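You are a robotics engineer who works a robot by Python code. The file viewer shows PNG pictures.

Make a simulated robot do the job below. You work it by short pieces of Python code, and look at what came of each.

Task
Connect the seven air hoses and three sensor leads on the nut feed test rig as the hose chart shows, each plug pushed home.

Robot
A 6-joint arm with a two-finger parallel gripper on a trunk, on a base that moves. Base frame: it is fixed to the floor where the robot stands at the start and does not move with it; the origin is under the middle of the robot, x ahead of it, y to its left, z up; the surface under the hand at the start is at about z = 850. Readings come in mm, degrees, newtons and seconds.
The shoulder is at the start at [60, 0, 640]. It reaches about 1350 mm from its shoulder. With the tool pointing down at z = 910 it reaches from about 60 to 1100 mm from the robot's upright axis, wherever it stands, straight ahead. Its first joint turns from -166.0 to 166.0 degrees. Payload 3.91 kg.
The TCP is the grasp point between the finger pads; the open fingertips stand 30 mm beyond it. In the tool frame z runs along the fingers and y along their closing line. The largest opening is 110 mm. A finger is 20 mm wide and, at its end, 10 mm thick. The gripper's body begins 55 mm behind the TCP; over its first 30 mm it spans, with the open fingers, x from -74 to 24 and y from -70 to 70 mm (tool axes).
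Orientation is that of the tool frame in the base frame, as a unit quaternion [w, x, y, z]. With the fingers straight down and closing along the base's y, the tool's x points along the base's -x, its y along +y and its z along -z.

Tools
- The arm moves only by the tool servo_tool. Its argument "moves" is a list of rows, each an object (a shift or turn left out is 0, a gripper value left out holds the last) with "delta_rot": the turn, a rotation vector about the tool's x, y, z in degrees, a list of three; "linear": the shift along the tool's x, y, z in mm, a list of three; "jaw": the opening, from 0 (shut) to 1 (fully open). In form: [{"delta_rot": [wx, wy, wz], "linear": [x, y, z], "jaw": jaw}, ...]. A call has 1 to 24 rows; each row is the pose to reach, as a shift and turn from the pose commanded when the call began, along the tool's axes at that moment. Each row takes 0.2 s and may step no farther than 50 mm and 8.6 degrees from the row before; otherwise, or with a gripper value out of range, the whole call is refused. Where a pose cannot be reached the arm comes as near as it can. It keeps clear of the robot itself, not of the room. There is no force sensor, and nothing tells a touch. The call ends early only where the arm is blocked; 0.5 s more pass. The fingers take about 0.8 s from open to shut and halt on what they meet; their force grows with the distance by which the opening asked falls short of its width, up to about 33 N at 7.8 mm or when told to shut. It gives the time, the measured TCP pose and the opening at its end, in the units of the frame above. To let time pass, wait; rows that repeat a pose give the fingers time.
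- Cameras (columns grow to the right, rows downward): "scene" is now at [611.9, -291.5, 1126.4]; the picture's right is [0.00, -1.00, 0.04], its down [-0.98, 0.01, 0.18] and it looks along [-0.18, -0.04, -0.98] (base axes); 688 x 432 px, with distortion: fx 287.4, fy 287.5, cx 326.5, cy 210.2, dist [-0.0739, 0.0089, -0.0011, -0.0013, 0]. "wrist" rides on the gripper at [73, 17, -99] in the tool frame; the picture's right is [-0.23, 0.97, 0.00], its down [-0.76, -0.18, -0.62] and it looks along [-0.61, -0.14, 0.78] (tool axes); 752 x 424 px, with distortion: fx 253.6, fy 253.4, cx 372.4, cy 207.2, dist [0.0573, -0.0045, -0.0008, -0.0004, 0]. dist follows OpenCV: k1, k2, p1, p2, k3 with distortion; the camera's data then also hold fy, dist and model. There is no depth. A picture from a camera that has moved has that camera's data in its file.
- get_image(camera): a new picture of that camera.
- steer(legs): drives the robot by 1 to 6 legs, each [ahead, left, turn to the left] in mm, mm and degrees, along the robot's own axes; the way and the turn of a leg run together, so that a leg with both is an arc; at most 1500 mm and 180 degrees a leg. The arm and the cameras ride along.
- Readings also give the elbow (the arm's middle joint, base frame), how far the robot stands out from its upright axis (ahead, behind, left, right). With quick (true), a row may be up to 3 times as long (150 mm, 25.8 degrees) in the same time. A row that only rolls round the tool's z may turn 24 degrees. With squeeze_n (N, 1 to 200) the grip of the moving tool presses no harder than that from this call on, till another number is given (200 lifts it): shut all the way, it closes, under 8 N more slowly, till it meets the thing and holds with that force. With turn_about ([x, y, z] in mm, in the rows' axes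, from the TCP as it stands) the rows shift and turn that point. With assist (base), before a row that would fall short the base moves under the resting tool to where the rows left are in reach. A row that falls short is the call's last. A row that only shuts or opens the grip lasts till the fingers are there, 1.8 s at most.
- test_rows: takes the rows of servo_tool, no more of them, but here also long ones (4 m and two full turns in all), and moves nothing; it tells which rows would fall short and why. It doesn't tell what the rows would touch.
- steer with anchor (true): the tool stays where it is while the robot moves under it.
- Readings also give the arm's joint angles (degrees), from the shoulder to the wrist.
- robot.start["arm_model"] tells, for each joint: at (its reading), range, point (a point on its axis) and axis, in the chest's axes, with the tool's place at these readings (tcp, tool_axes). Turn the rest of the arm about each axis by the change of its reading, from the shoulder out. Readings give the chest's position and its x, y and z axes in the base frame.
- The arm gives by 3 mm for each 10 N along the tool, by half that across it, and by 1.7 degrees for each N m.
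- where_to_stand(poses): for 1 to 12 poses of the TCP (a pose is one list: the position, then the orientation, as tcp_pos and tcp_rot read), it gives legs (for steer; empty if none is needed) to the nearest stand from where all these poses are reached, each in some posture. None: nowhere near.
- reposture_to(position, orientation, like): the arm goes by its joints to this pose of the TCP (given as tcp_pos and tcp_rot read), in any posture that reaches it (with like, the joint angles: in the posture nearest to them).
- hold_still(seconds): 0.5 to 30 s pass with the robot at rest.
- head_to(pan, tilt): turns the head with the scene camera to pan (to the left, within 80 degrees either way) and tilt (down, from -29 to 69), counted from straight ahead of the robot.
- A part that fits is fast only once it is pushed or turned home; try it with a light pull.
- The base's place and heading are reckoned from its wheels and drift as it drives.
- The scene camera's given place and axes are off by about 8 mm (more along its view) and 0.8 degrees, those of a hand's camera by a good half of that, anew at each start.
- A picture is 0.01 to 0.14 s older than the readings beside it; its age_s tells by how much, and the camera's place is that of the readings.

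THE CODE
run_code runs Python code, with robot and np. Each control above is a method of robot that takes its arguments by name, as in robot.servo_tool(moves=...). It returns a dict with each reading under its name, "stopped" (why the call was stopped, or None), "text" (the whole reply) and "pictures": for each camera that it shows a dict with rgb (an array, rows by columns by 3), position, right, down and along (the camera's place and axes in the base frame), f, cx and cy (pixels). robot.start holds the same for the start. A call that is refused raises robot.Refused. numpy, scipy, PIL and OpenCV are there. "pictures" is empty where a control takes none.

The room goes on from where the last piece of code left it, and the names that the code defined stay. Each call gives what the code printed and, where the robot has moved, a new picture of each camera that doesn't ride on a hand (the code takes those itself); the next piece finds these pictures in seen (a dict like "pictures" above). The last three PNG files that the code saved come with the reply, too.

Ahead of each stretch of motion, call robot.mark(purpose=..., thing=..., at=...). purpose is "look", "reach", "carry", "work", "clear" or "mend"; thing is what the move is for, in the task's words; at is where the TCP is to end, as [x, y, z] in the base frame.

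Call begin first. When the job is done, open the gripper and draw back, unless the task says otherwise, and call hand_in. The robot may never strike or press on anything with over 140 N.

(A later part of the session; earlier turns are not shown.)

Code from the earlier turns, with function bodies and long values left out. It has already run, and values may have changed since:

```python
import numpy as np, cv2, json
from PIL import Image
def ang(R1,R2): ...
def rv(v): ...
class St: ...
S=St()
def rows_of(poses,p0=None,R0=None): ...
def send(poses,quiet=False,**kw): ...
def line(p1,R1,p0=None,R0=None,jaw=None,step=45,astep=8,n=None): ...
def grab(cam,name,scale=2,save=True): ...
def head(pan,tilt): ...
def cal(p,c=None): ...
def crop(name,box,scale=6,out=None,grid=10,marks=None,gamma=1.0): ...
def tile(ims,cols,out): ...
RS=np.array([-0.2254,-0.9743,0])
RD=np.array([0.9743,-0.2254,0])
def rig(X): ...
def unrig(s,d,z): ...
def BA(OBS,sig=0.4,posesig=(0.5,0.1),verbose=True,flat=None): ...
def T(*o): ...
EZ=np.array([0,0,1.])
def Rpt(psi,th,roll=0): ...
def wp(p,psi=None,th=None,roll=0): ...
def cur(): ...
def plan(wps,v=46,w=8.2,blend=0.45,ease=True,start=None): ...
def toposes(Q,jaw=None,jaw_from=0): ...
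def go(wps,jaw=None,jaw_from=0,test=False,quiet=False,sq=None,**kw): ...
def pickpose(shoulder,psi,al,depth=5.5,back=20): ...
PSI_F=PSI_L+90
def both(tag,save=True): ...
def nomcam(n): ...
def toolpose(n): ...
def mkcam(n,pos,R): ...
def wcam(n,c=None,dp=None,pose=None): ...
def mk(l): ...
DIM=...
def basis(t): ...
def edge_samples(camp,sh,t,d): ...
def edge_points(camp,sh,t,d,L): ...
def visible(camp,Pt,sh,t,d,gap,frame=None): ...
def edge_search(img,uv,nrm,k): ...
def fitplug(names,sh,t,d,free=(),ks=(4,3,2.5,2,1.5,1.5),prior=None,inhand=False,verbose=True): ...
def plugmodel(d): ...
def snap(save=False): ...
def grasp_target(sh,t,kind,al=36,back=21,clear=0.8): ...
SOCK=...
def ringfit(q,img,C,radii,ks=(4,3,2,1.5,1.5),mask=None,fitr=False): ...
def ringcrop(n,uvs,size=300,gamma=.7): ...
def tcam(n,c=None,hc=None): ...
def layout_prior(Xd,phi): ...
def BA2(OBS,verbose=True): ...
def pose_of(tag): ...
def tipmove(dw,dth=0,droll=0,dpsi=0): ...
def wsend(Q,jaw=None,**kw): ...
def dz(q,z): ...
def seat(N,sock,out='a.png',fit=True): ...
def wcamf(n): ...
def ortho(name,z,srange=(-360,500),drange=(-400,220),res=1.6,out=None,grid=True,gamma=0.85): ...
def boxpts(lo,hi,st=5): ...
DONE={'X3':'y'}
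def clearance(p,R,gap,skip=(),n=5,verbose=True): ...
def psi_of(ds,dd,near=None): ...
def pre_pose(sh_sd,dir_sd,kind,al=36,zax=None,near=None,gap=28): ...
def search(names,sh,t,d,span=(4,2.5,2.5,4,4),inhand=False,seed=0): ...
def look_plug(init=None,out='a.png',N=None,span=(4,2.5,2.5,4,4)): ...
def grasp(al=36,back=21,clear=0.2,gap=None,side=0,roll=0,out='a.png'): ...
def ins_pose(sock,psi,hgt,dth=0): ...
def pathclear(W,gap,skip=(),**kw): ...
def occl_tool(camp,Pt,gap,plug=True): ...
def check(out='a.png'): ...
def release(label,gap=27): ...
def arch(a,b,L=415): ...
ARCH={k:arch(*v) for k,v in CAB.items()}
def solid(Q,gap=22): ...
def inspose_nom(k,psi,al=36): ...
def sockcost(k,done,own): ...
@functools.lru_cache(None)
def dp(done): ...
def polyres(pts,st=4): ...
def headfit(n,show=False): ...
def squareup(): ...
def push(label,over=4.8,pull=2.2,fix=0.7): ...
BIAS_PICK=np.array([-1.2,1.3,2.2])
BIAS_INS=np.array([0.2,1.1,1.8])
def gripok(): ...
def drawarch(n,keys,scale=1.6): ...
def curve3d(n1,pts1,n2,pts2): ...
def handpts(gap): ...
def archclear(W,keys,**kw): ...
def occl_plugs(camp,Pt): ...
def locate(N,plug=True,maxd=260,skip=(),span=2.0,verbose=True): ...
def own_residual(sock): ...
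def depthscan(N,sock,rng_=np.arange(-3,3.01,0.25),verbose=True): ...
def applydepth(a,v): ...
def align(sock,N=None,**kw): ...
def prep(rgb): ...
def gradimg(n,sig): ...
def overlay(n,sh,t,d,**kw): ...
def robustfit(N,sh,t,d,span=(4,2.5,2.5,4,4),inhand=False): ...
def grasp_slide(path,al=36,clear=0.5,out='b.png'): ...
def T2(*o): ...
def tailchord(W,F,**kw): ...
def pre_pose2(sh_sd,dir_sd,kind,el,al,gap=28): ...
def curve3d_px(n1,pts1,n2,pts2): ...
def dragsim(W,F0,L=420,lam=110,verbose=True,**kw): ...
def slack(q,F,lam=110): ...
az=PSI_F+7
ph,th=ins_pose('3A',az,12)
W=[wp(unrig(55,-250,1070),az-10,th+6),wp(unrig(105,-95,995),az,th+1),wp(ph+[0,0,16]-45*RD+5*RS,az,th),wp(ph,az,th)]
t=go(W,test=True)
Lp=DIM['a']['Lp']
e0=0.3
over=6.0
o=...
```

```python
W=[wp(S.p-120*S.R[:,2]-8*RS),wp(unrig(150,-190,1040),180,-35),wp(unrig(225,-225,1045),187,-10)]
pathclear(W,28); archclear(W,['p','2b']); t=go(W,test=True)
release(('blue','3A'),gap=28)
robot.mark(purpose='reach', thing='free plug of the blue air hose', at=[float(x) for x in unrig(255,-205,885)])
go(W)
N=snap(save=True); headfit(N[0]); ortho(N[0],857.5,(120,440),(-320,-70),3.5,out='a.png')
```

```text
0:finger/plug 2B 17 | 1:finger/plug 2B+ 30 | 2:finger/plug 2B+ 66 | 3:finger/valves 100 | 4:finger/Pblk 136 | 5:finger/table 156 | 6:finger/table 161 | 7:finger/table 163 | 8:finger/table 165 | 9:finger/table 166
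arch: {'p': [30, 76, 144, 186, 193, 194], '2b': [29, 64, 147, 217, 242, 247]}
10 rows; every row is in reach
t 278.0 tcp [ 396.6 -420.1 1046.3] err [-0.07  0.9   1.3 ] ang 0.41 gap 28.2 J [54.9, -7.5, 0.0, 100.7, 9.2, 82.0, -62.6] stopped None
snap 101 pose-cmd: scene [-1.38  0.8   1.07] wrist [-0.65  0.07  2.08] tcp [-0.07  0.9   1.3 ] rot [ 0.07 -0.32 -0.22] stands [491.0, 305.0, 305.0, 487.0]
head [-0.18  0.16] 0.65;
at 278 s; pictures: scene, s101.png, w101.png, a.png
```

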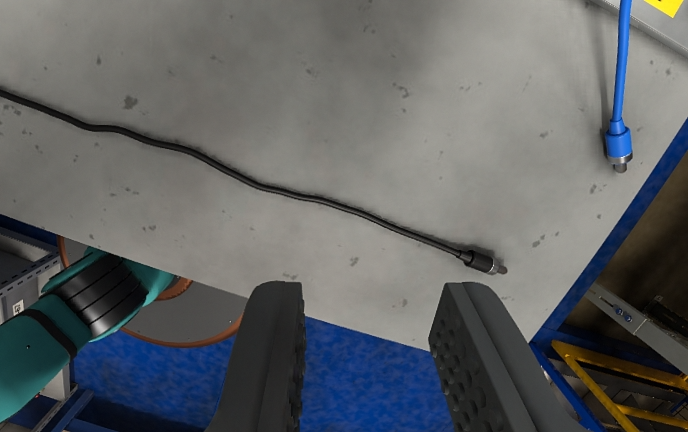

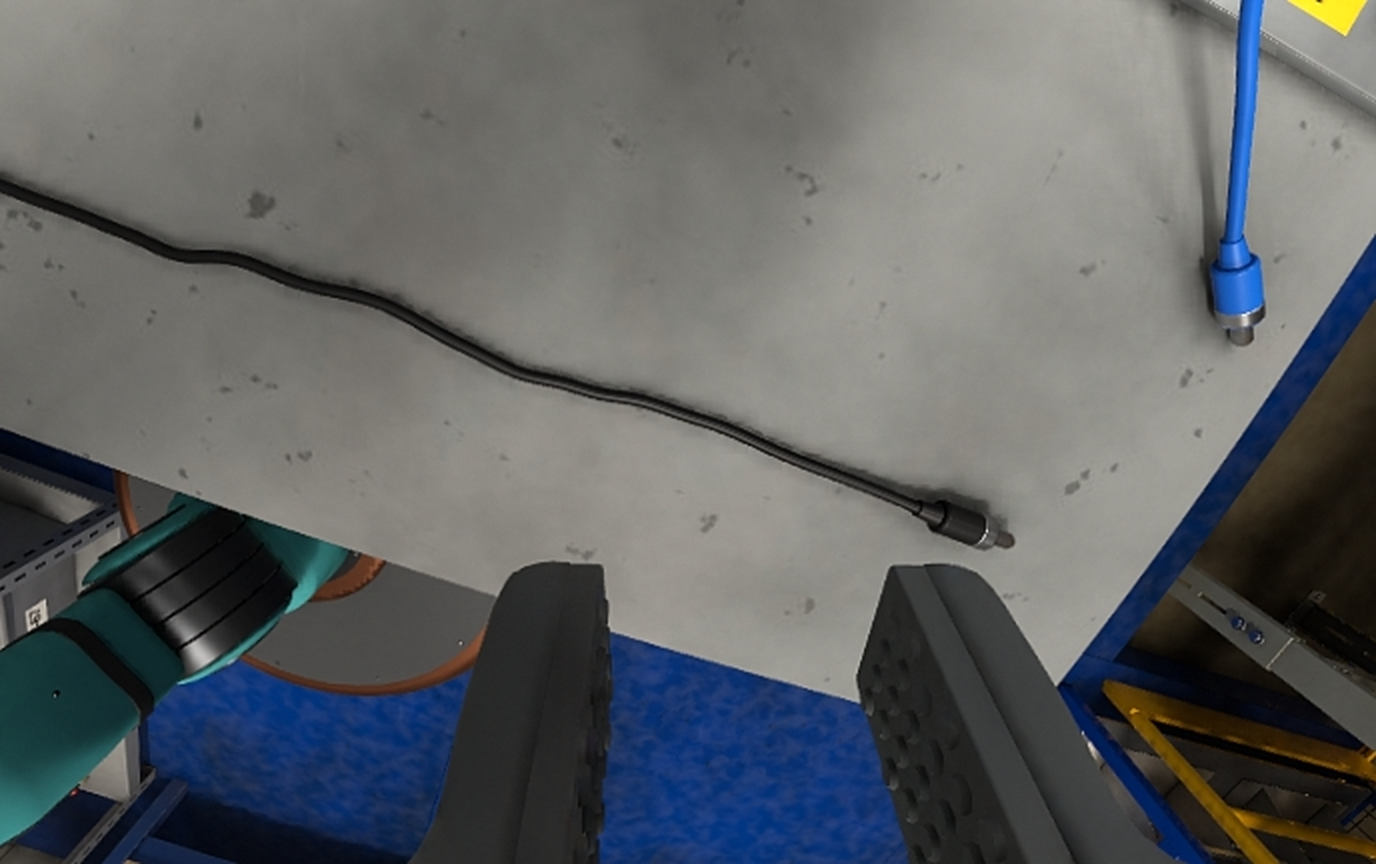

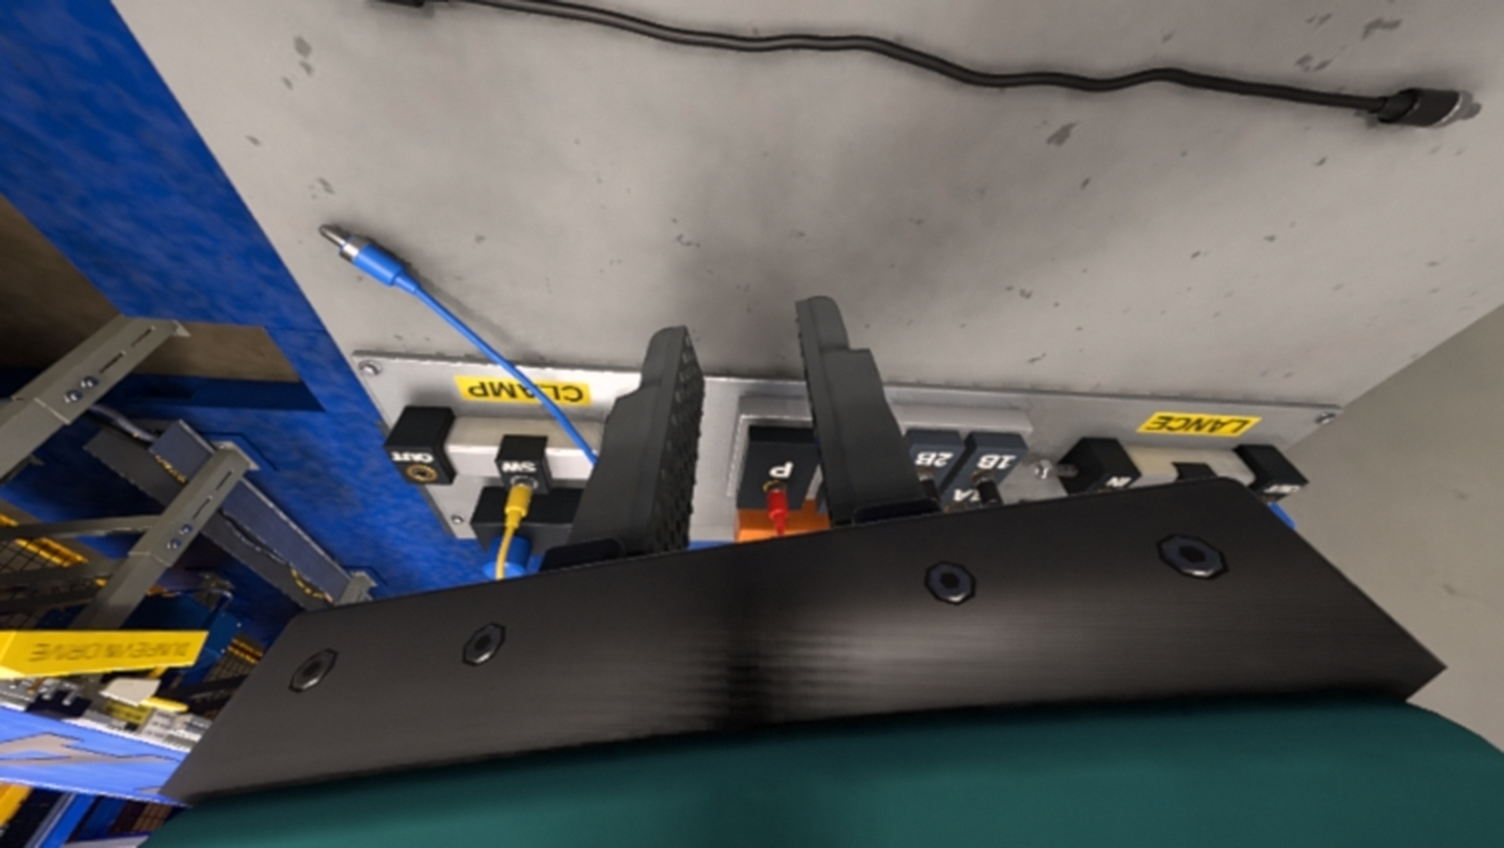

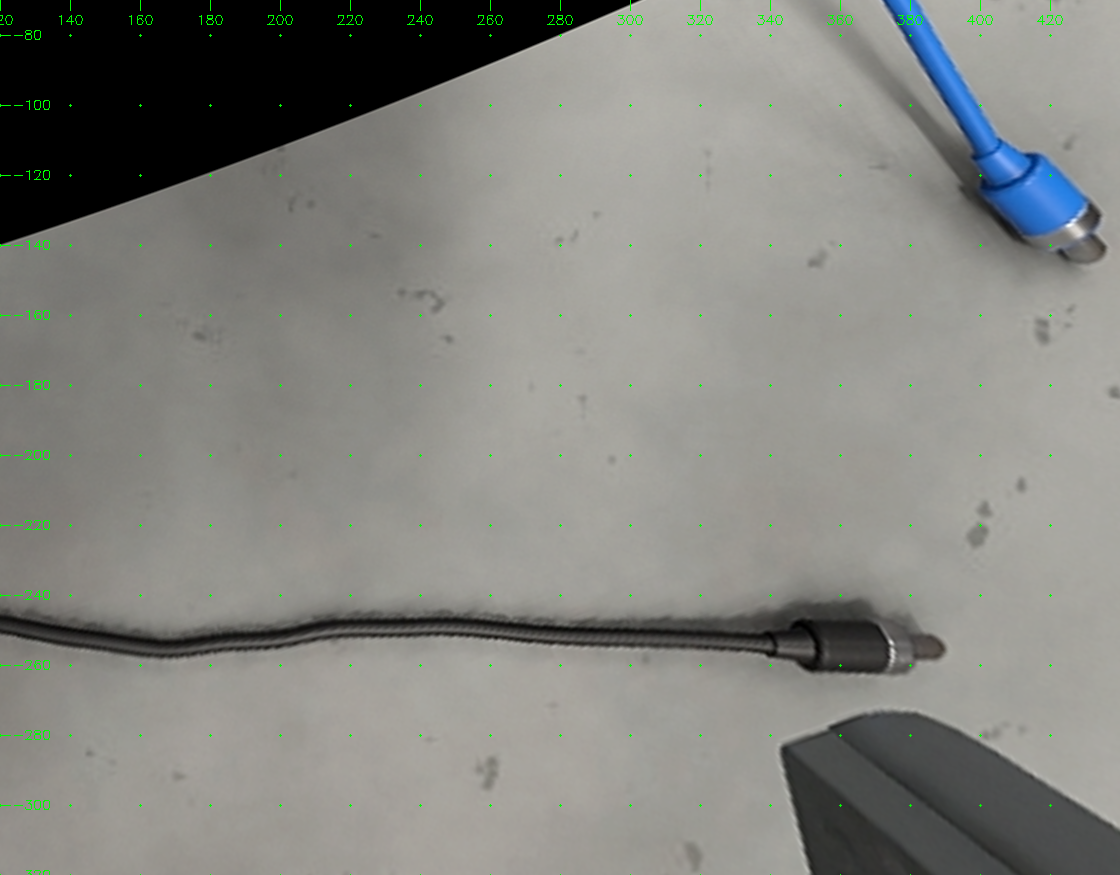

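```python
BIAS=BIAS_PICK
S.exp=(unrig(424.5,-136.5,857.7),np.cos(np.radians(8))*Rpt(psi_of(0.72,-0.69),0)[:,0]-np.sin(np.radians(8))*EZ); S.kind='a'
look_plug(N=N,span=(4,4,4,6,6))
t0,R0=pose_of(N[0][1:]); shw=t0+R0@S.fit[0]; tw=R0@S.fit[1]; sh_=rig(shw); hd=np.degrees(np.arctan2(tw@RD,tw@RS)); print(sh_,hd)
C=shw-20*tw
for al in (36,32,28):
    for h_ in (hd,hd+10,hd+16,hd+22):
        c_=rig(C)[:2]+20*np.array([np.cos(np.radians(h_)),np.sin(np.radians(h_))])
        print(al,round(h_),end=' '); pre_pose(c_,(np.cos(np.radians(h_)),np.sin(np.radians(h_))),'a',al=al,gap=28)
```

```text
score 0.87 fit sh [  17.26 -218.53  188.12] t [0.839, -0.544, 0.012] pitch 0.8 yaw -32.9 med 0.30 {}
world sh [ 424.44 -136.05  858.2 ] elev -9.3 psi 220.2
[ 424.44 -136.05  858.2 ] -36.76781253557608
36 -37 psi 220.2 head/CLAMP -7  finger/table 1  head/CSW 6  head/plate 6  head/table 13
36 -27 psi 230.2 finger/table 1  head/plate 6  head/CLAMP 11  head/table 13  head/CSW 27
36 -21 psi 236.2 finger/table 1  head/plate 6  head/table 13  head/CLAMP 23  finger/plate 34
36 -15 psi 242.2 finger/table 1  head/plate 7  head/table 13  finger/plate 35  head/CLAMP 36
32 -37 psi 220.2 head/CLAMP -3  finger/table 1  head/CSW 6  head/plate 13  head/table 20
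32 -27 psi 230.2 finger/table 1  head/CLAMP 12  head/plate 13  head/table 20  head/CSW 27
32 -21 psi 236.2 finger/table 1  head/plate 13  head/table 20  head/CLAMP 24  finger/plate 35
32 -15 psi 242.2 finger/table 1  head/plate 13  head/table 20  finger/plate 35  head/CLAMP 36
28 -37 psi 220.2 finger/table 1  head/CLAMP 4  head/CSW 6  head/plate 19  head/table 26
28 -27 psi 230.2 finger/table 1  head/CLAMP 16  head/plate 19  head/table 26  head/CSW 27
28 -21 psi 236.2 finger/table 1  head/plate 19  head/table 26  head/CLAMP 26  finger/plate 35
28 -15 psi 242.2 finger/table 1  head/plate 19  head/table 26  finger/plate 36  head/CLAMP 38
at 278 s; pictures: a.png
```

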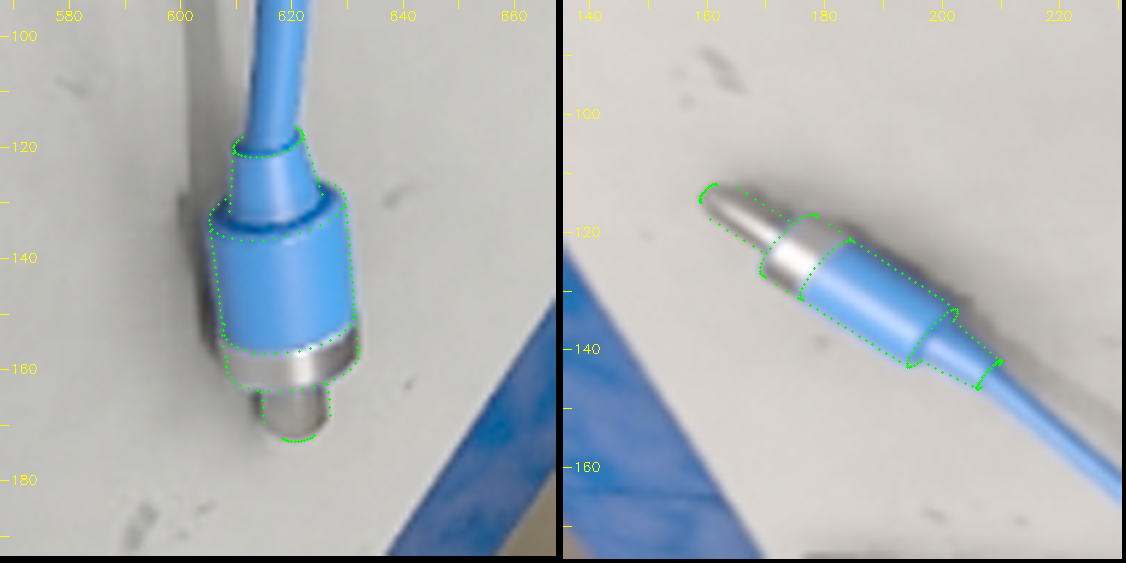

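```python
h_=hd+12; c_=rig(C)[:2]+20*np.array([np.cos(np.radians(h_)),np.sin(np.radians(h_))])
p,pre,psi=pre_pose(c_,(np.cos(np.radians(h_)),np.sin(np.radians(h_))),'a',al=35,gap=28)
S.exp=(shw,tw)
W=[wp(pre+[0,0,75]-25*RD,psi,24),wp(pre,psi,35)]
pathclear(W,28); archclear(W,['p','x3']); t=go(W,test=True)
if 'every row is in reach' in t['text']:
    robot.mark(purpose='reach', thing='free plug of the blue air hose', at=[float(x) for x in p])
    go(W); N=look_plug(span=(6,5,4,7,7)); Image.fromarray(drawarch(N[1],[],1.6)).save('b.png')
```

```text
psi 232.2 finger/table 1  head/plate 8  head/CLAMP 15  head/table 15  head/CSW 31
0:finger/table 161 | 1:finger/table 153 | 2:finger/table 145 | 3:finger/table 136 | 4:finger/table 128 | 5:finger/table 118 | 6:finger/table 106 | 7:head/CSW 80 | 8:head/CSW 40 | 9:head/CLAMP 20
arch: {'p': [182, 139, 106, 94, 63, 39], 'x3': [190, 147, 113, 95, 55, 48]}
10 rows; every row is in reach
t 280.5 tcp [ 467.7 -605.7  910.1] err [-0.82  0.34  2.87] ang 0.25 gap 28.2 J [46.9, 11.5, 0.0, 97.1, -37.4, 69.6, -86.0] stopped None
snap 102 pose-cmd: scene [-1.5   0.71  2.74] wrist [-1.89  3.33  2.22] tcp [-0.82  0.34  2.87] rot [-0.13  0.12 -0.13] stands [613.0, 305.0, 305.0, 639.0]
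head [-0.14  0.66] 0.40; score 0.97 fit sh [ 4.24  4.3  65.42] t [0.762, 0.229, 0.606] pitch 38.5 yaw 13.3 med 0.20 {}
world sh [ 423.51 -136.24  858.81] elev -3.2 psi 218.8
at 280 s; pictures: scene, a.png, b.png
```

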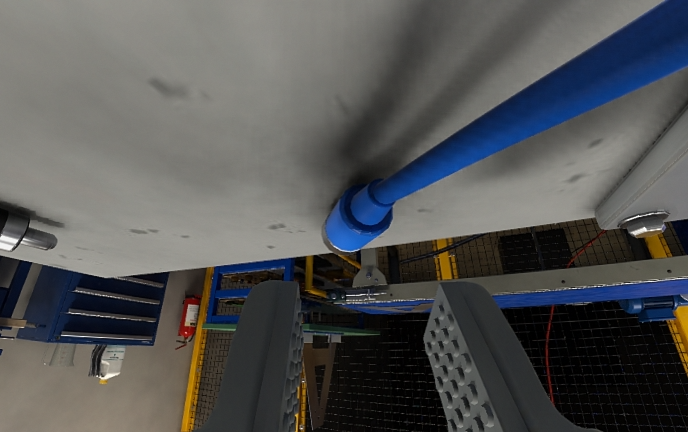

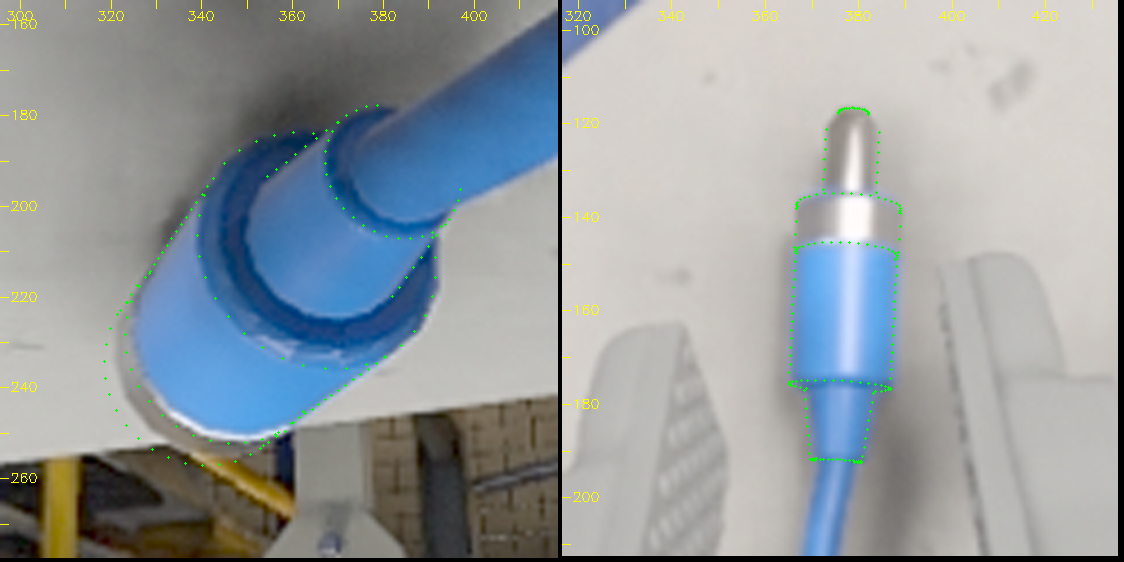

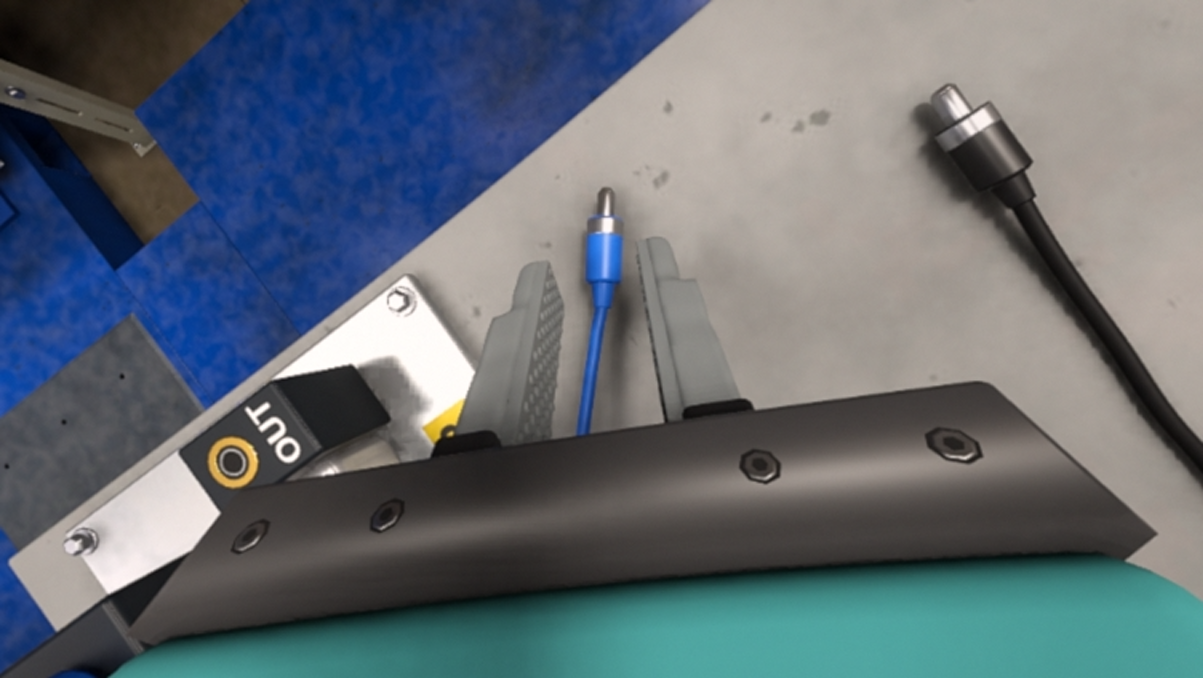

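```python
grasp_d(al=35,out='b.png',clear=-0.3,dpsi=13); print(gripok(), S.last['finger_gap'])
squareup(); BIAS=BIAS_INS
for az in (PSI_F,PSI_F+10,PSI_F+20,PSI_F+30):
    ph,th=ins_pose('COUT',az,12); print(az,th,rig(ph),end=' '); clearance(dz(ph,-24),Rpt(az,th),28)
```

```text
t 282.1 tcp [ 463.1 -613.8  881.4] err [1.23 1.73 1.59] ang 0.38 gap 13.4 J [47.7, 12.6, 0.0, 98.7, -38.0, 67.0, -85.0] stopped None
snap 103 pose-cmd: scene [0.19 0.66 2.09] wrist [1.22 2.74 1.83] tcp [1.23 1.73 1.59] rot [0.01 0.1  0.23] stands [608.0, 305.0, 305.0, 644.0]
head [-0.14  0.5 ] 0.43; score 0.80 fit sh [11.3   0.62 38.14] t [0.811, 0.028, 0.584] pitch 35.8 yaw 1.6 med 0.25 {}
depth 5.8 back 22.0
True 13.4
166.97403438378234 -54.217503141912225 [425.85  -3.03 951.48] finger/CLAMP 7  finger/CSW 25  finger/plug CSW 33  finger/plug CSW+ 35  finger/plate 47
176.97403438378234 -54.217503141912225 [430.07  -2.66 951.48] finger/CLAMP 7  finger/CSW 30  finger/plug CSW 37  finger/plug CSW+ 39  finger/plate 47
186.97403438378234 -54.217503141912225 [434.17  -1.57 951.48] finger/CLAMP 7  finger/CSW 32  finger/plug CSW 38  finger/plug CSW+ 41  finger/plate 47
196.97403438378234 -54.217503141912225 [438.02   0.23 951.48] finger/CLAMP 7  finger/CSW 34  finger/plug CSW 39  finger/plug CSW+ 42  finger/plate 47
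at 282 s; pictures: scene, b.png
```

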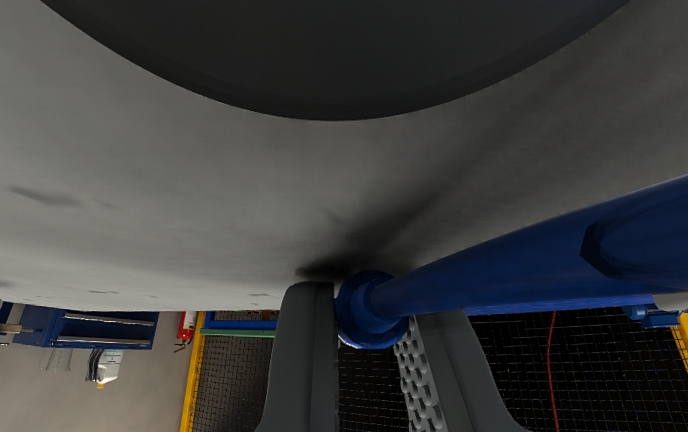

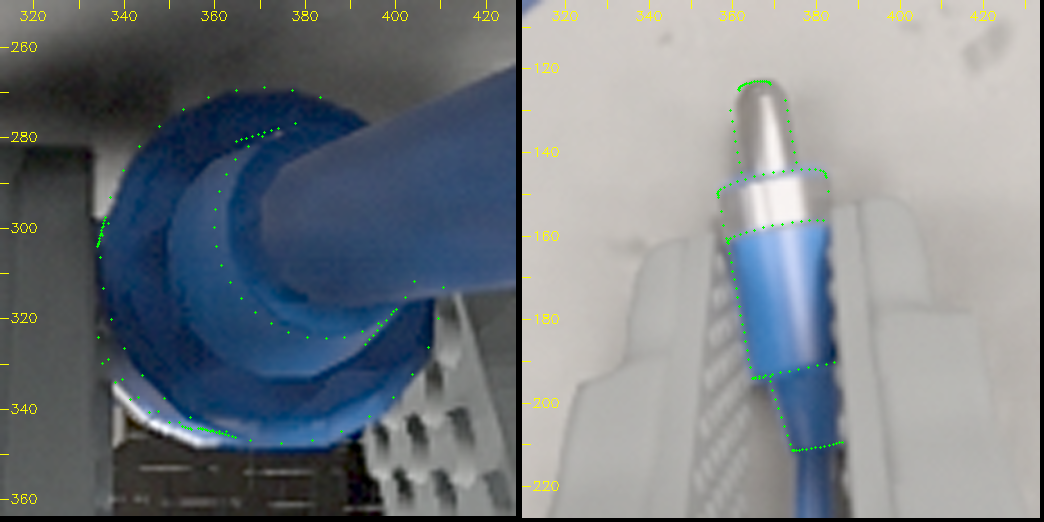

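```python
az=PSI_F+18; ph,th=ins_pose('COUT',az,12)
W=[wp(S.p+[0,0,80]-12*RS-8*RD,S.psi-3,30),wp(unrig(392,-125,1005),200,-8),wp(ph+[0,0,35]-45*RD-8*RS,az,th+4),wp(ph,az,th)]
pathclear(W,14); archclear(W,['p','x3']); print(tailchord(W,SOCK['3A']+[0,0,37])); t=go(W,test=True)
if 'every row is in reach' in t['text']:
    robot.mark(purpose='carry', thing='blue air hose plug to CLAMP OUT', at=[float(x) for x in ph])
    go(W); align('COUT'); N=snap(save=True)
```

```text
0:head/CLAMP 24 | 1:head/CSW 52 | 2:head/plug CSW+ 66 | 3:head/plug CSW+ 74 | 4:head/plug CSW+ 85 | 5:head/plug CSW+ 98 | 6:head/plug CSW+ 111 | 7:finger/CLAMP 112 | 8:finger/CLAMP 106 | 9:finger/CLAMP 98 | 10:finger/CLAMP 89 | 11:finger/CLAMP 77 | 12:finger/CLAMP 64 | 13:finger/CLAMP 44 | 14:finger/CLAMP 31
arch: {'p': [51, 98, 100, 133, 163, 175, 172, 144, 144], 'x3': [48, 56, 45, 75, 91, 93, 66, 52, 52]}
[340, 331, 328, 327, 326, 326, 325, 325, 325, 325, 325, 327, 328, 329, 329]
15 rows; every row is in reach
t 285.7 tcp [ 566.2 -671.4  952.2] err [-0.93  2.89  0.72] ang 0.34 gap 13.3 J [63.6, 17.8, 0.0, 88.9, 57.7, 63.0, -91.7] stopped None
snap 104 pose-cmd: scene [-1.07  1.92  0.95] wrist [-1.25  2.73  1.42] tcp [-0.93  2.89  0.72] rot [ 0.12  0.21 -0.16] stands [597.0, 305.0, 305.0, 742.0]
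head [0.08 0.2 ] 0.47; score 0.98 fit sh [11.45  0.73 36.54] t [0.832, 0.023, 0.555] pitch 33.7 yaw 1.3 med 0.30 {}
locate [ 0.01 -0.84 -0.22  0.    0.16 -0.09] sd [0.39 0.34 0.3 ] s:CIN/127 s:CSW/50 s:AIR/48 w:CIN/144 w:CSW/52 w:COUT/144
tip-socket (s,d,z) [ 0.02 -3.5  11.7 ] axis lean (s,d) [ 0.3  -2.48] real-cmd [-1.08  1.67  0.81]
depth scan {'CIN': (0.25, 0.63), 'CSW': (0.0, 0.7), 'AIR': (-3.0, 0.51)}
snap 105 pose-cmd: scene [-0.99  1.93  0.85] wrist [-1.25  2.73  1.42] tcp [-0.93  2.89  0.72] rot [ 0.12  0.21 -0.16] stands [597.0, 305.0, 305.0, 742.0]
at 286 s; pictures: scene, a.png, s105.png, w105.png
```

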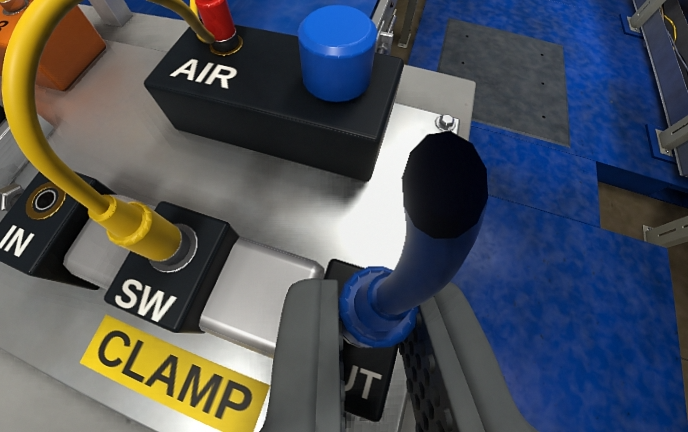

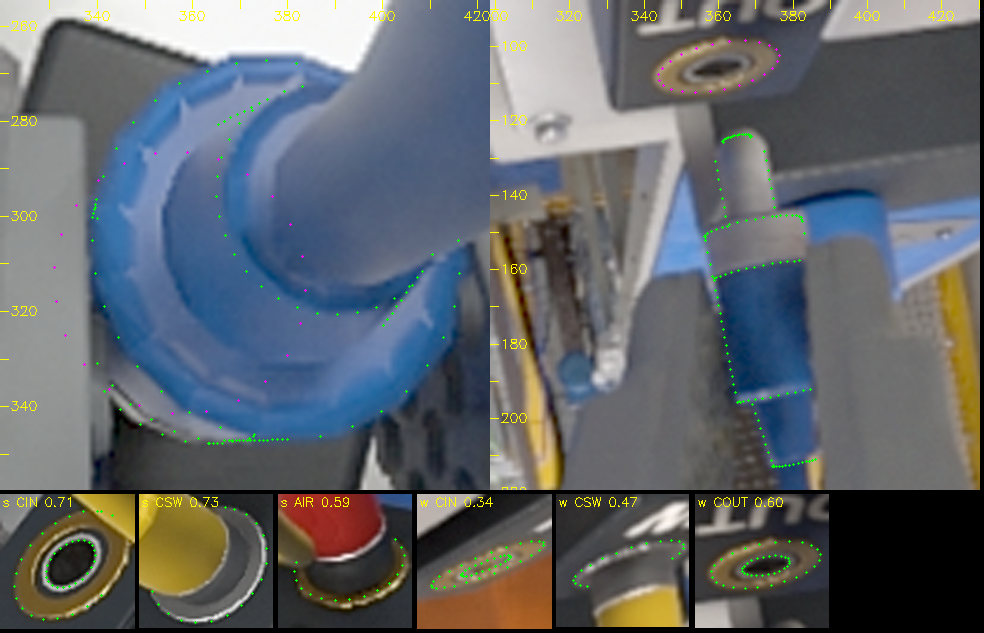

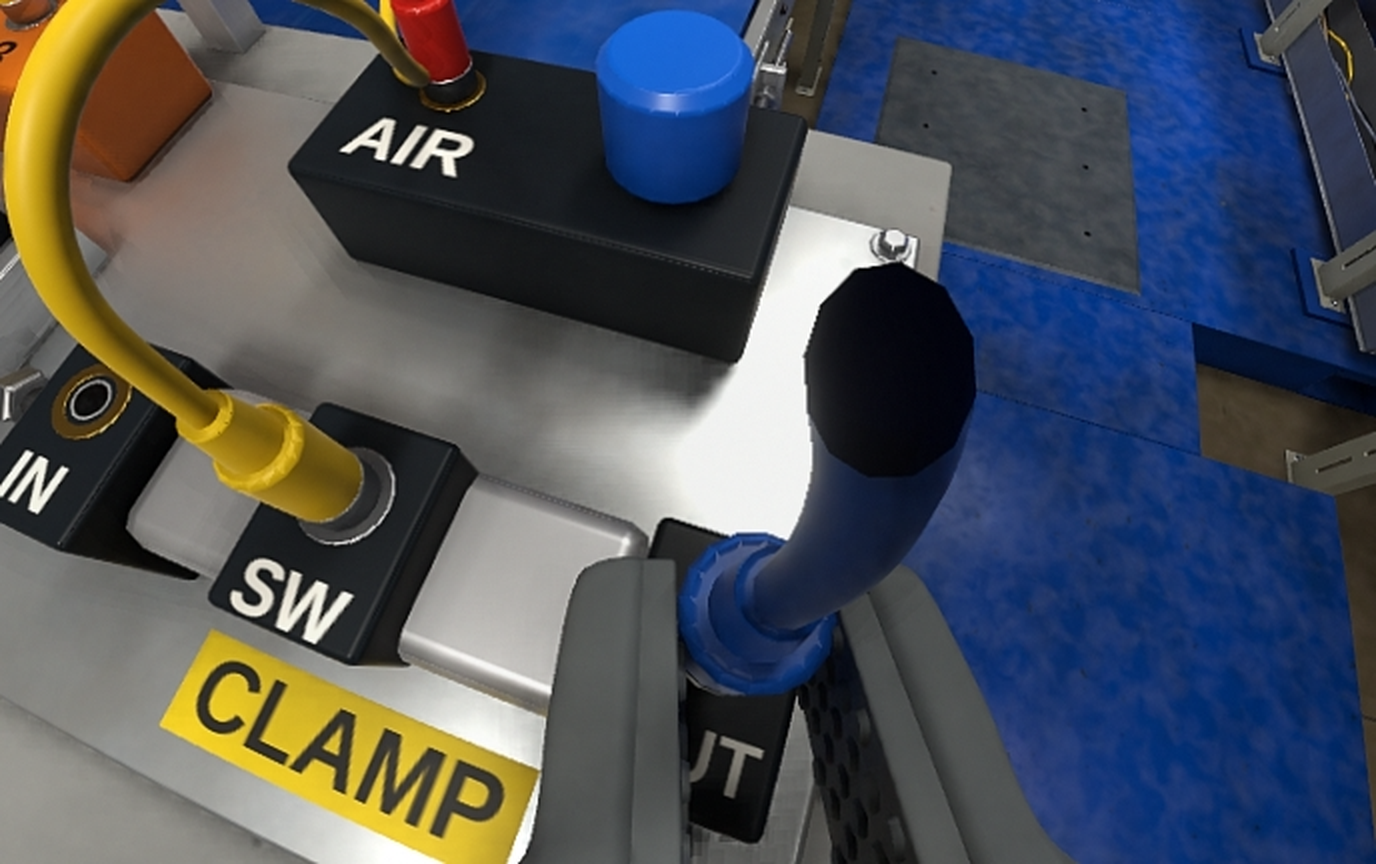

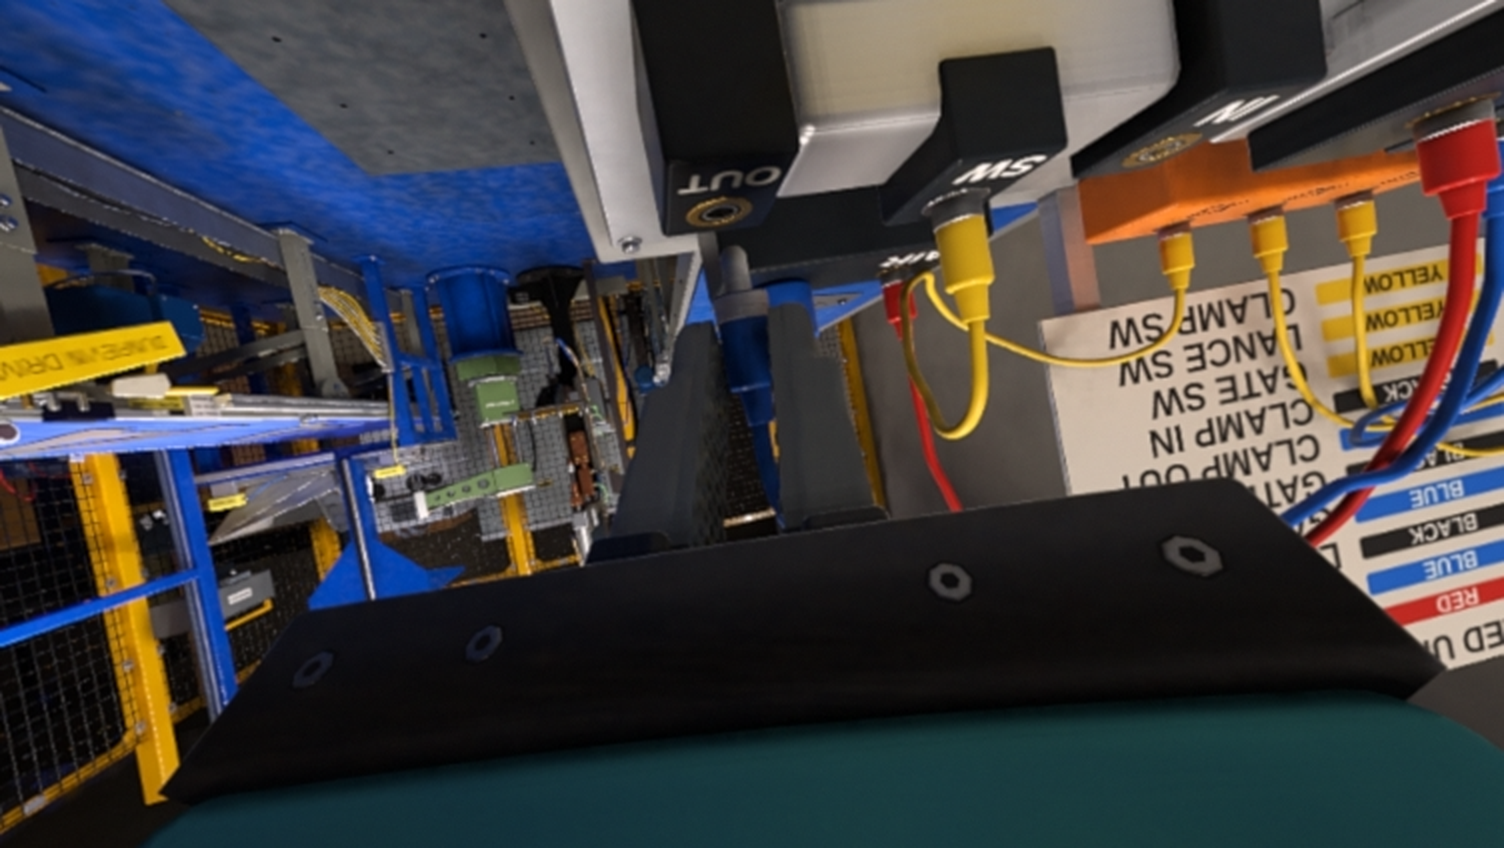

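```python
applydepth(0.15,S.v); print(push(('blue','CLAMP OUT'),over=5.4))
```

```text
offset now [-0.01 -3.36 11.65]
entry: z lag 2.6; push: z lag 6.1 of 5.4; pull: z lag -1.1 of -2.2
snap 106 pose-cmd: scene [-1.01  1.7  -1.36] wrist [-0.34  2.54  1.01] tcp [-0.93  1.93 -0.34] rot [ 0.28  0.23 -0.07] stands [600.0, 305.0, 305.0, 746.0]
head [0.1 0.2] 0.45; fit sh [11.89  0.71 35.92] t [0.85, 0.022, 0.526] pitch 31.7 yaw 1.3 med 0.49 {}
locate [-0.16 -0.4  -2.21 -0.02 -0.09 -0.02] sd [0.37 0.4  0.6 ] s:CSW/49 s:AIR/47
shoulder-face [ 0.   -0.5  -0.91] slip in hand 0.0
True
at 289 s; pictures: scene, a.png
```

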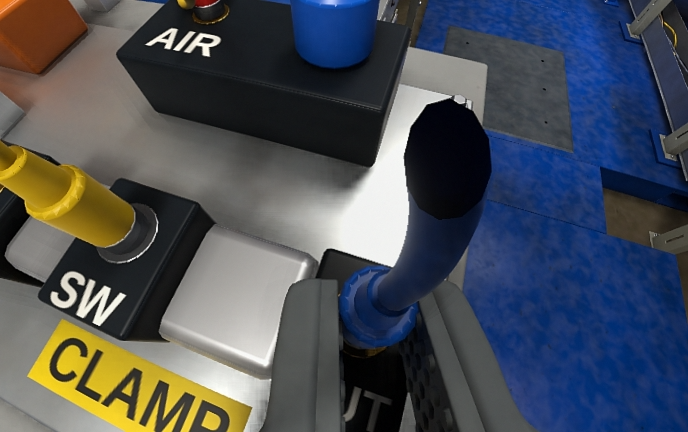

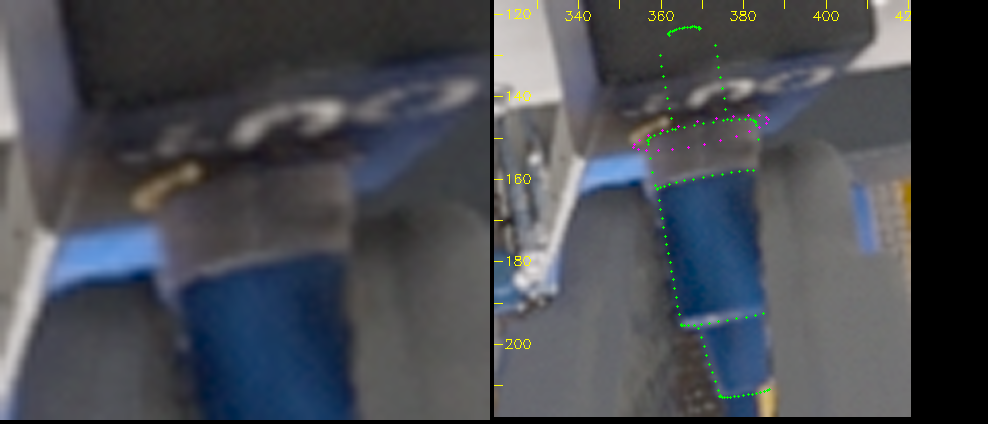

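```python
BIAS=BIAS_PICK; DONE['COUT']='a'
p,pre,psi=pre_pose((377.5,-255),(1,0.0),'a',gap=26)
W=[wp(S.p-115*S.R[:,2]+6*RS),wp(unrig(400,-215,1015),222,-10),wp(pre+[0,0,55],psi,28),wp(pre,psi,36)]
pathclear(W,28); archclear(W,['3a','p']); t=go(W,test=True)
if 'every row is in reach' in t['text']:
    release(('blue','CLAMP OUT'),gap=28)
    robot.mark(purpose='reach', thing='black air hose plug for CLAMP IN', at=[float(x) for x in p])
    go(W,jaw=0.24,jaw_from=4)
    N=look_plug(span=(4,3,3,5,5)); Image.fromarray(drawarch(N[1],[],1.6)).save('b.png')
```

```text
psi 257.0 finger/table 1  head/table 13  body/table 62  wrist/table 76  cam/table 153
0:finger/plug COUT+ 15 | 1:finger/plug COUT+ 55 | 2:finger/CLAMP 93 | 3:finger/CLAMP 113 | 4:finger/table 124 | 5:finger/table 126 | 6:finger/table 128 | 7:finger/table 129 | 8:finger/table 128 | 9:finger/table 127 | 10:finger/table 124 | 11:finger/table 119 | 12:finger/table 110 | 13:finger/table 102 | 14:finger/table 92 | 15:finger/table 79 | 16:finger/table 50 | 17:finger/table 29
arch: {'3a': [15, 91, 130, 150, 159, 176, 195, 217, 231, 228], 'p': [165, 234, 253, 252, 232, 210, 203, 216, 226, 223]}
18 rows; every row is in reach
t 294.2 tcp [ 342.8 -521.4  909. ] err [-1.26  0.37  2.15] ang 0.23 gap 26.7 J [52.5, -6.3, 0.0, 117.8, -36.2, 49.8, -110.1] stopped None
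snap 107 pose-cmd: scene [-0.38  0.75  2.62] wrist [-0.83  2.37  2.32] tcp [-1.26  0.37  2.15] rot [ 0.2  -0.19 -0.09] stands [445.0, 305.0, 305.0, 550.0]
head [-0.1   0.46] 0.47; score 1.02 fit sh [ 3.74  1.08 65.77] t [0.809, 0.007, 0.588] pitch 36.0 yaw 0.4 med 0.26 {}
world sh [ 375.57 -255.64  858.03] elev -0.3 psi 256.5
at 294 s; pictures: scene, a.png, b.png
```

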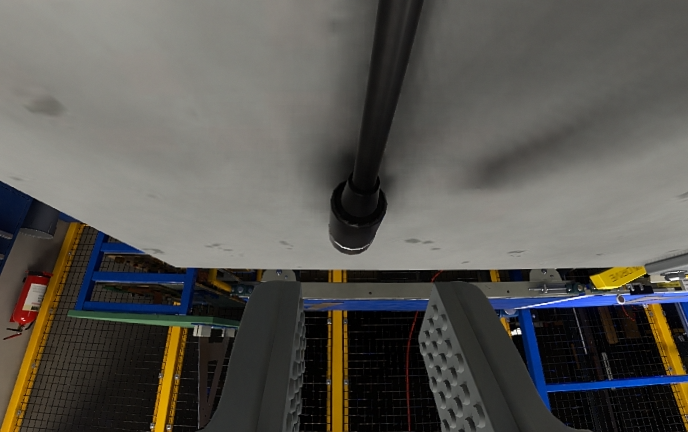

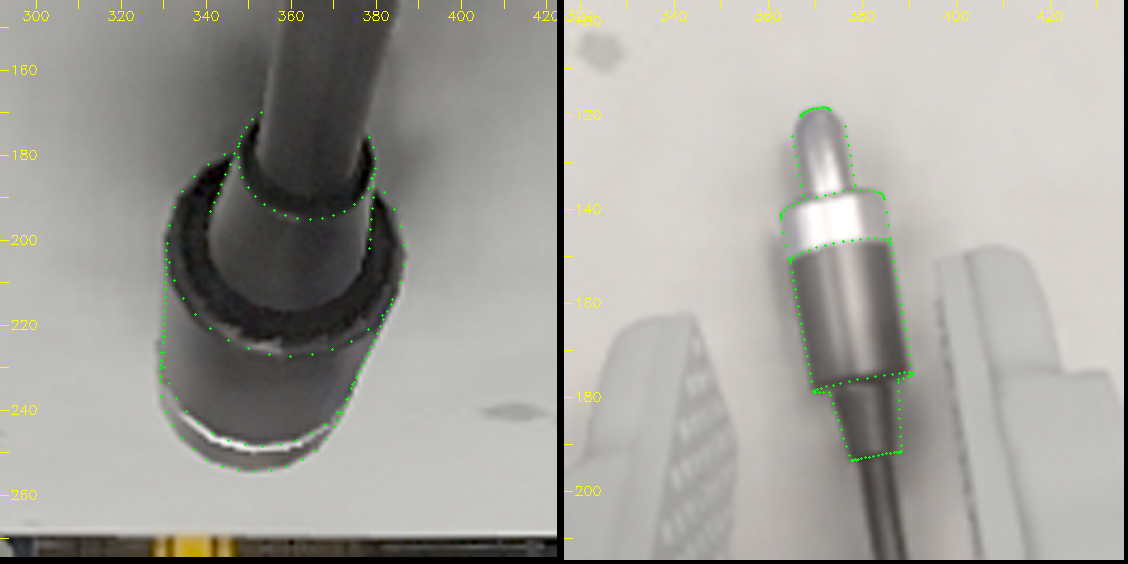

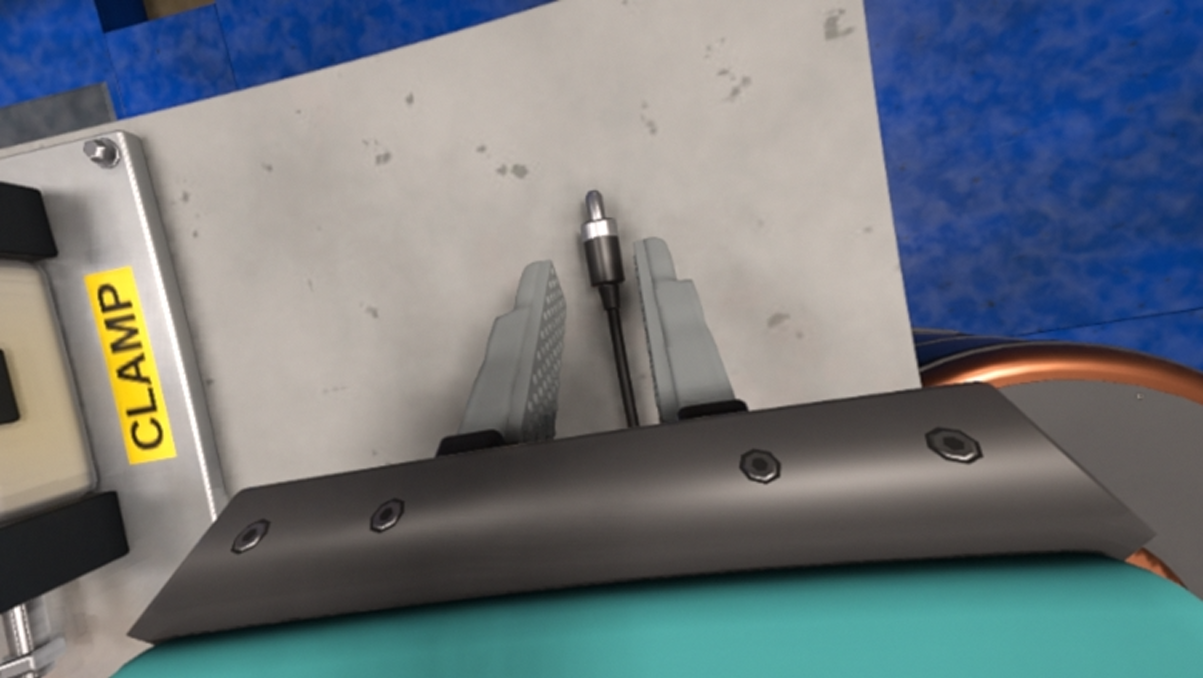

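```python
grasp(out='b.png',clear=0.3); print(gripok(), S.last['finger_gap'])
squareup(); BIAS=BIAS_INS
for az in (PSI_F+5,PSI_F+12,PSI_F+18):
    ph,th=ins_pose('CIN',az,12); print(az,th,rig(ph),end=' '); clearance(dz(ph,-24),Rpt(az,th),28)
    print({k:int(solid((ARCH[k]-dz(ph,-24)-BIAS)@Rpt(az,th),14).min()) for k in ('p','3a')})
az=PSI_F+12; ph,th=ins_pose('CIN',az,12)
W=[wp(S.p+[0,0,75]+10*RS,S.psi-3,28),wp(unrig(365,-225,1040),205,-28),wp(unrig(312,-105,995),az+2,th+2),wp(ph+[0,0,16]-45*RD+9*RS,az,th),wp(ph,az,th)]
for L in (420,435,450): dragsim(W,(-81,-254),L=L)
pathclear(W,14); archclear(W,['3a','p']); t=go(W,test=True)
```

```text
t 295.8 tcp [ 340.2 -530.9  881.2] err [-0.51  1.52  2.06] ang 0.28 gap 13.4 J [53.3, -4.7, 0.0, 119.4, -38.3, 47.2, -107.5] stopped None
snap 108 pose-cmd: scene [-0.62  0.81  2.63] wrist [-1.04  1.58  2.48] tcp [-0.51  1.52  2.06] rot [-0.11  0.01 -0.27] stands [443.0, 305.0, 305.0, 559.0]
head [-0.16  0.66] 0.56; score 0.97 fit sh [10.03 -0.36 37.57] t [0.8, -0.022, 0.6] pitch 36.9 yaw -1.2 med 0.25 {}
depth 6.0 back 20.6
True 13.4
171.97403438378234 -53.10723339091024 [286.43  -2.62 950.4 ] finger/CLAMP 5  finger/Crod 16  finger/CSW 24  finger/plug CSW 33  finger/plug CSW+ 35
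{'p': 72, '3a': 10}
178.97403438378234 -53.10723339091024 [289.34  -2.19 950.4 ] finger/CLAMP 5  finger/Crod 16  finger/CSW 22  finger/plug CSW 31  finger/plug CSW+ 34
{'p': 76, '3a': 5}
184.97403438378234 -53.10723339091024 [291.76  -1.54 950.4 ] finger/CLAMP 5  finger/Crod 16  finger/CSW 20  finger/plug CSW 29  finger/plug CSW+ 32
{'p': 79, '3a': 1}
exit [  85. -225.] nose [  96. -270.]
exit [  64. -228.] nose [  80. -272.]
exit [  43. -231.] nose [  67. -271.]
0:finger/table 27 | 1:finger/table 63 | 2:finger/table 80 | 3:finger/table 93 | 4:finger/table 104 | 5:finger/table 114 | 6:finger/table 124 | 7:finger/table 131 | 8:finger/table 138 | 9:finger/table 144 | 10:finger/table 147 | 11:finger/table 147 | 12:finger/table 141 | 13:finger/table 131 | 14:finger/CSW 99 | 15:finger/CSW 62 | 16:finger/CLAMP 37 | 17:finger/CLAMP 29
arch: {'3a': [225, 214, 200, 193, 190, 186, 165, 105, 36, 19], 'p': [222, 214, 204, 214, 238, 247, 221, 156, 84, 70]}
18 rows; every row is in reach
at 296 s; pictures: scene, b.png
```

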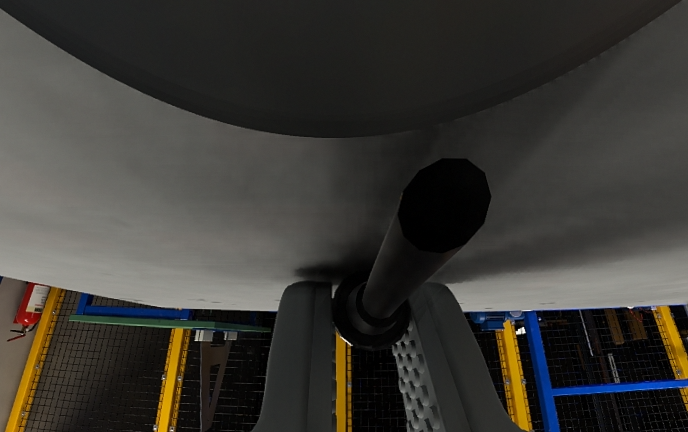

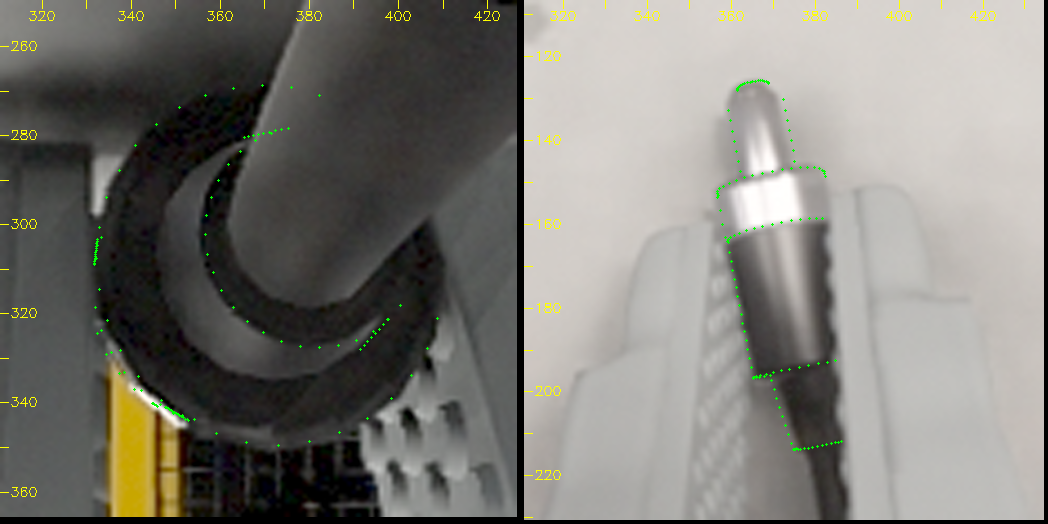

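```python
robot.mark(purpose='carry', thing='black air hose plug to CLAMP IN', at=[float(x) for x in ph])
go(W); align('CIN'); N=snap(save=True)
```

```text
t 299.9 tcp [ 597.1 -534.2  953.4] err [-2.16 -0.31  3.  ] ang 0.16 gap 13.3 J [54.9, 6.8, 0.0, 103.2, 58.2, 49.5, -85.9] stopped None
snap 109 pose-cmd: scene [-2.04  0.23  2.16] wrist [-0.13  0.77  3.35] tcp [-2.16 -0.31  3.  ] rot [-0.23 -0.05  0.19] stands [628.0, 305.0, 305.0, 591.0]
head [0.06 0.08] 0.52; score 0.97 fit sh [ 9.69  0.29 36.82] t [0.807, -0.003, 0.591] pitch 36.2 yaw -0.2 med 0.13 {}
locate [-0.6  -0.66 -0.75  0.02 -0.22 -0.05] sd [0.24 0.25 0.2 ] s:3A/16 s:P/47 s:CSW/29 s:X2/51 s:X3/51 s:AIR/48 w:3B/109 w:P/48 w:CIN/144 w:CSW/51 w:COUT/48
tip-socket (s,d,z) [ 1.99 -2.19 13.12] axis lean (s,d) [ 0.32 -0.32] real-cmd [-2.05 -0.43  2.08]
depth scan {'P': (0.5, 0.67), 'CIN': (2.25, 0.56), 'CSW': (-0.25, 0.78), 'AIR': (0.5, 0.39)}
snap 110 pose-cmd: scene [-1.82  0.36  1.87] wrist [-0.02  0.75  3.15] tcp [-2.16 -0.31  3.  ] rot [-0.26  0.    0.22] stands [628.0, 305.0, 305.0, 591.0]
at 301 s; pictures: scene, a.png, s110.png, w110.png
```

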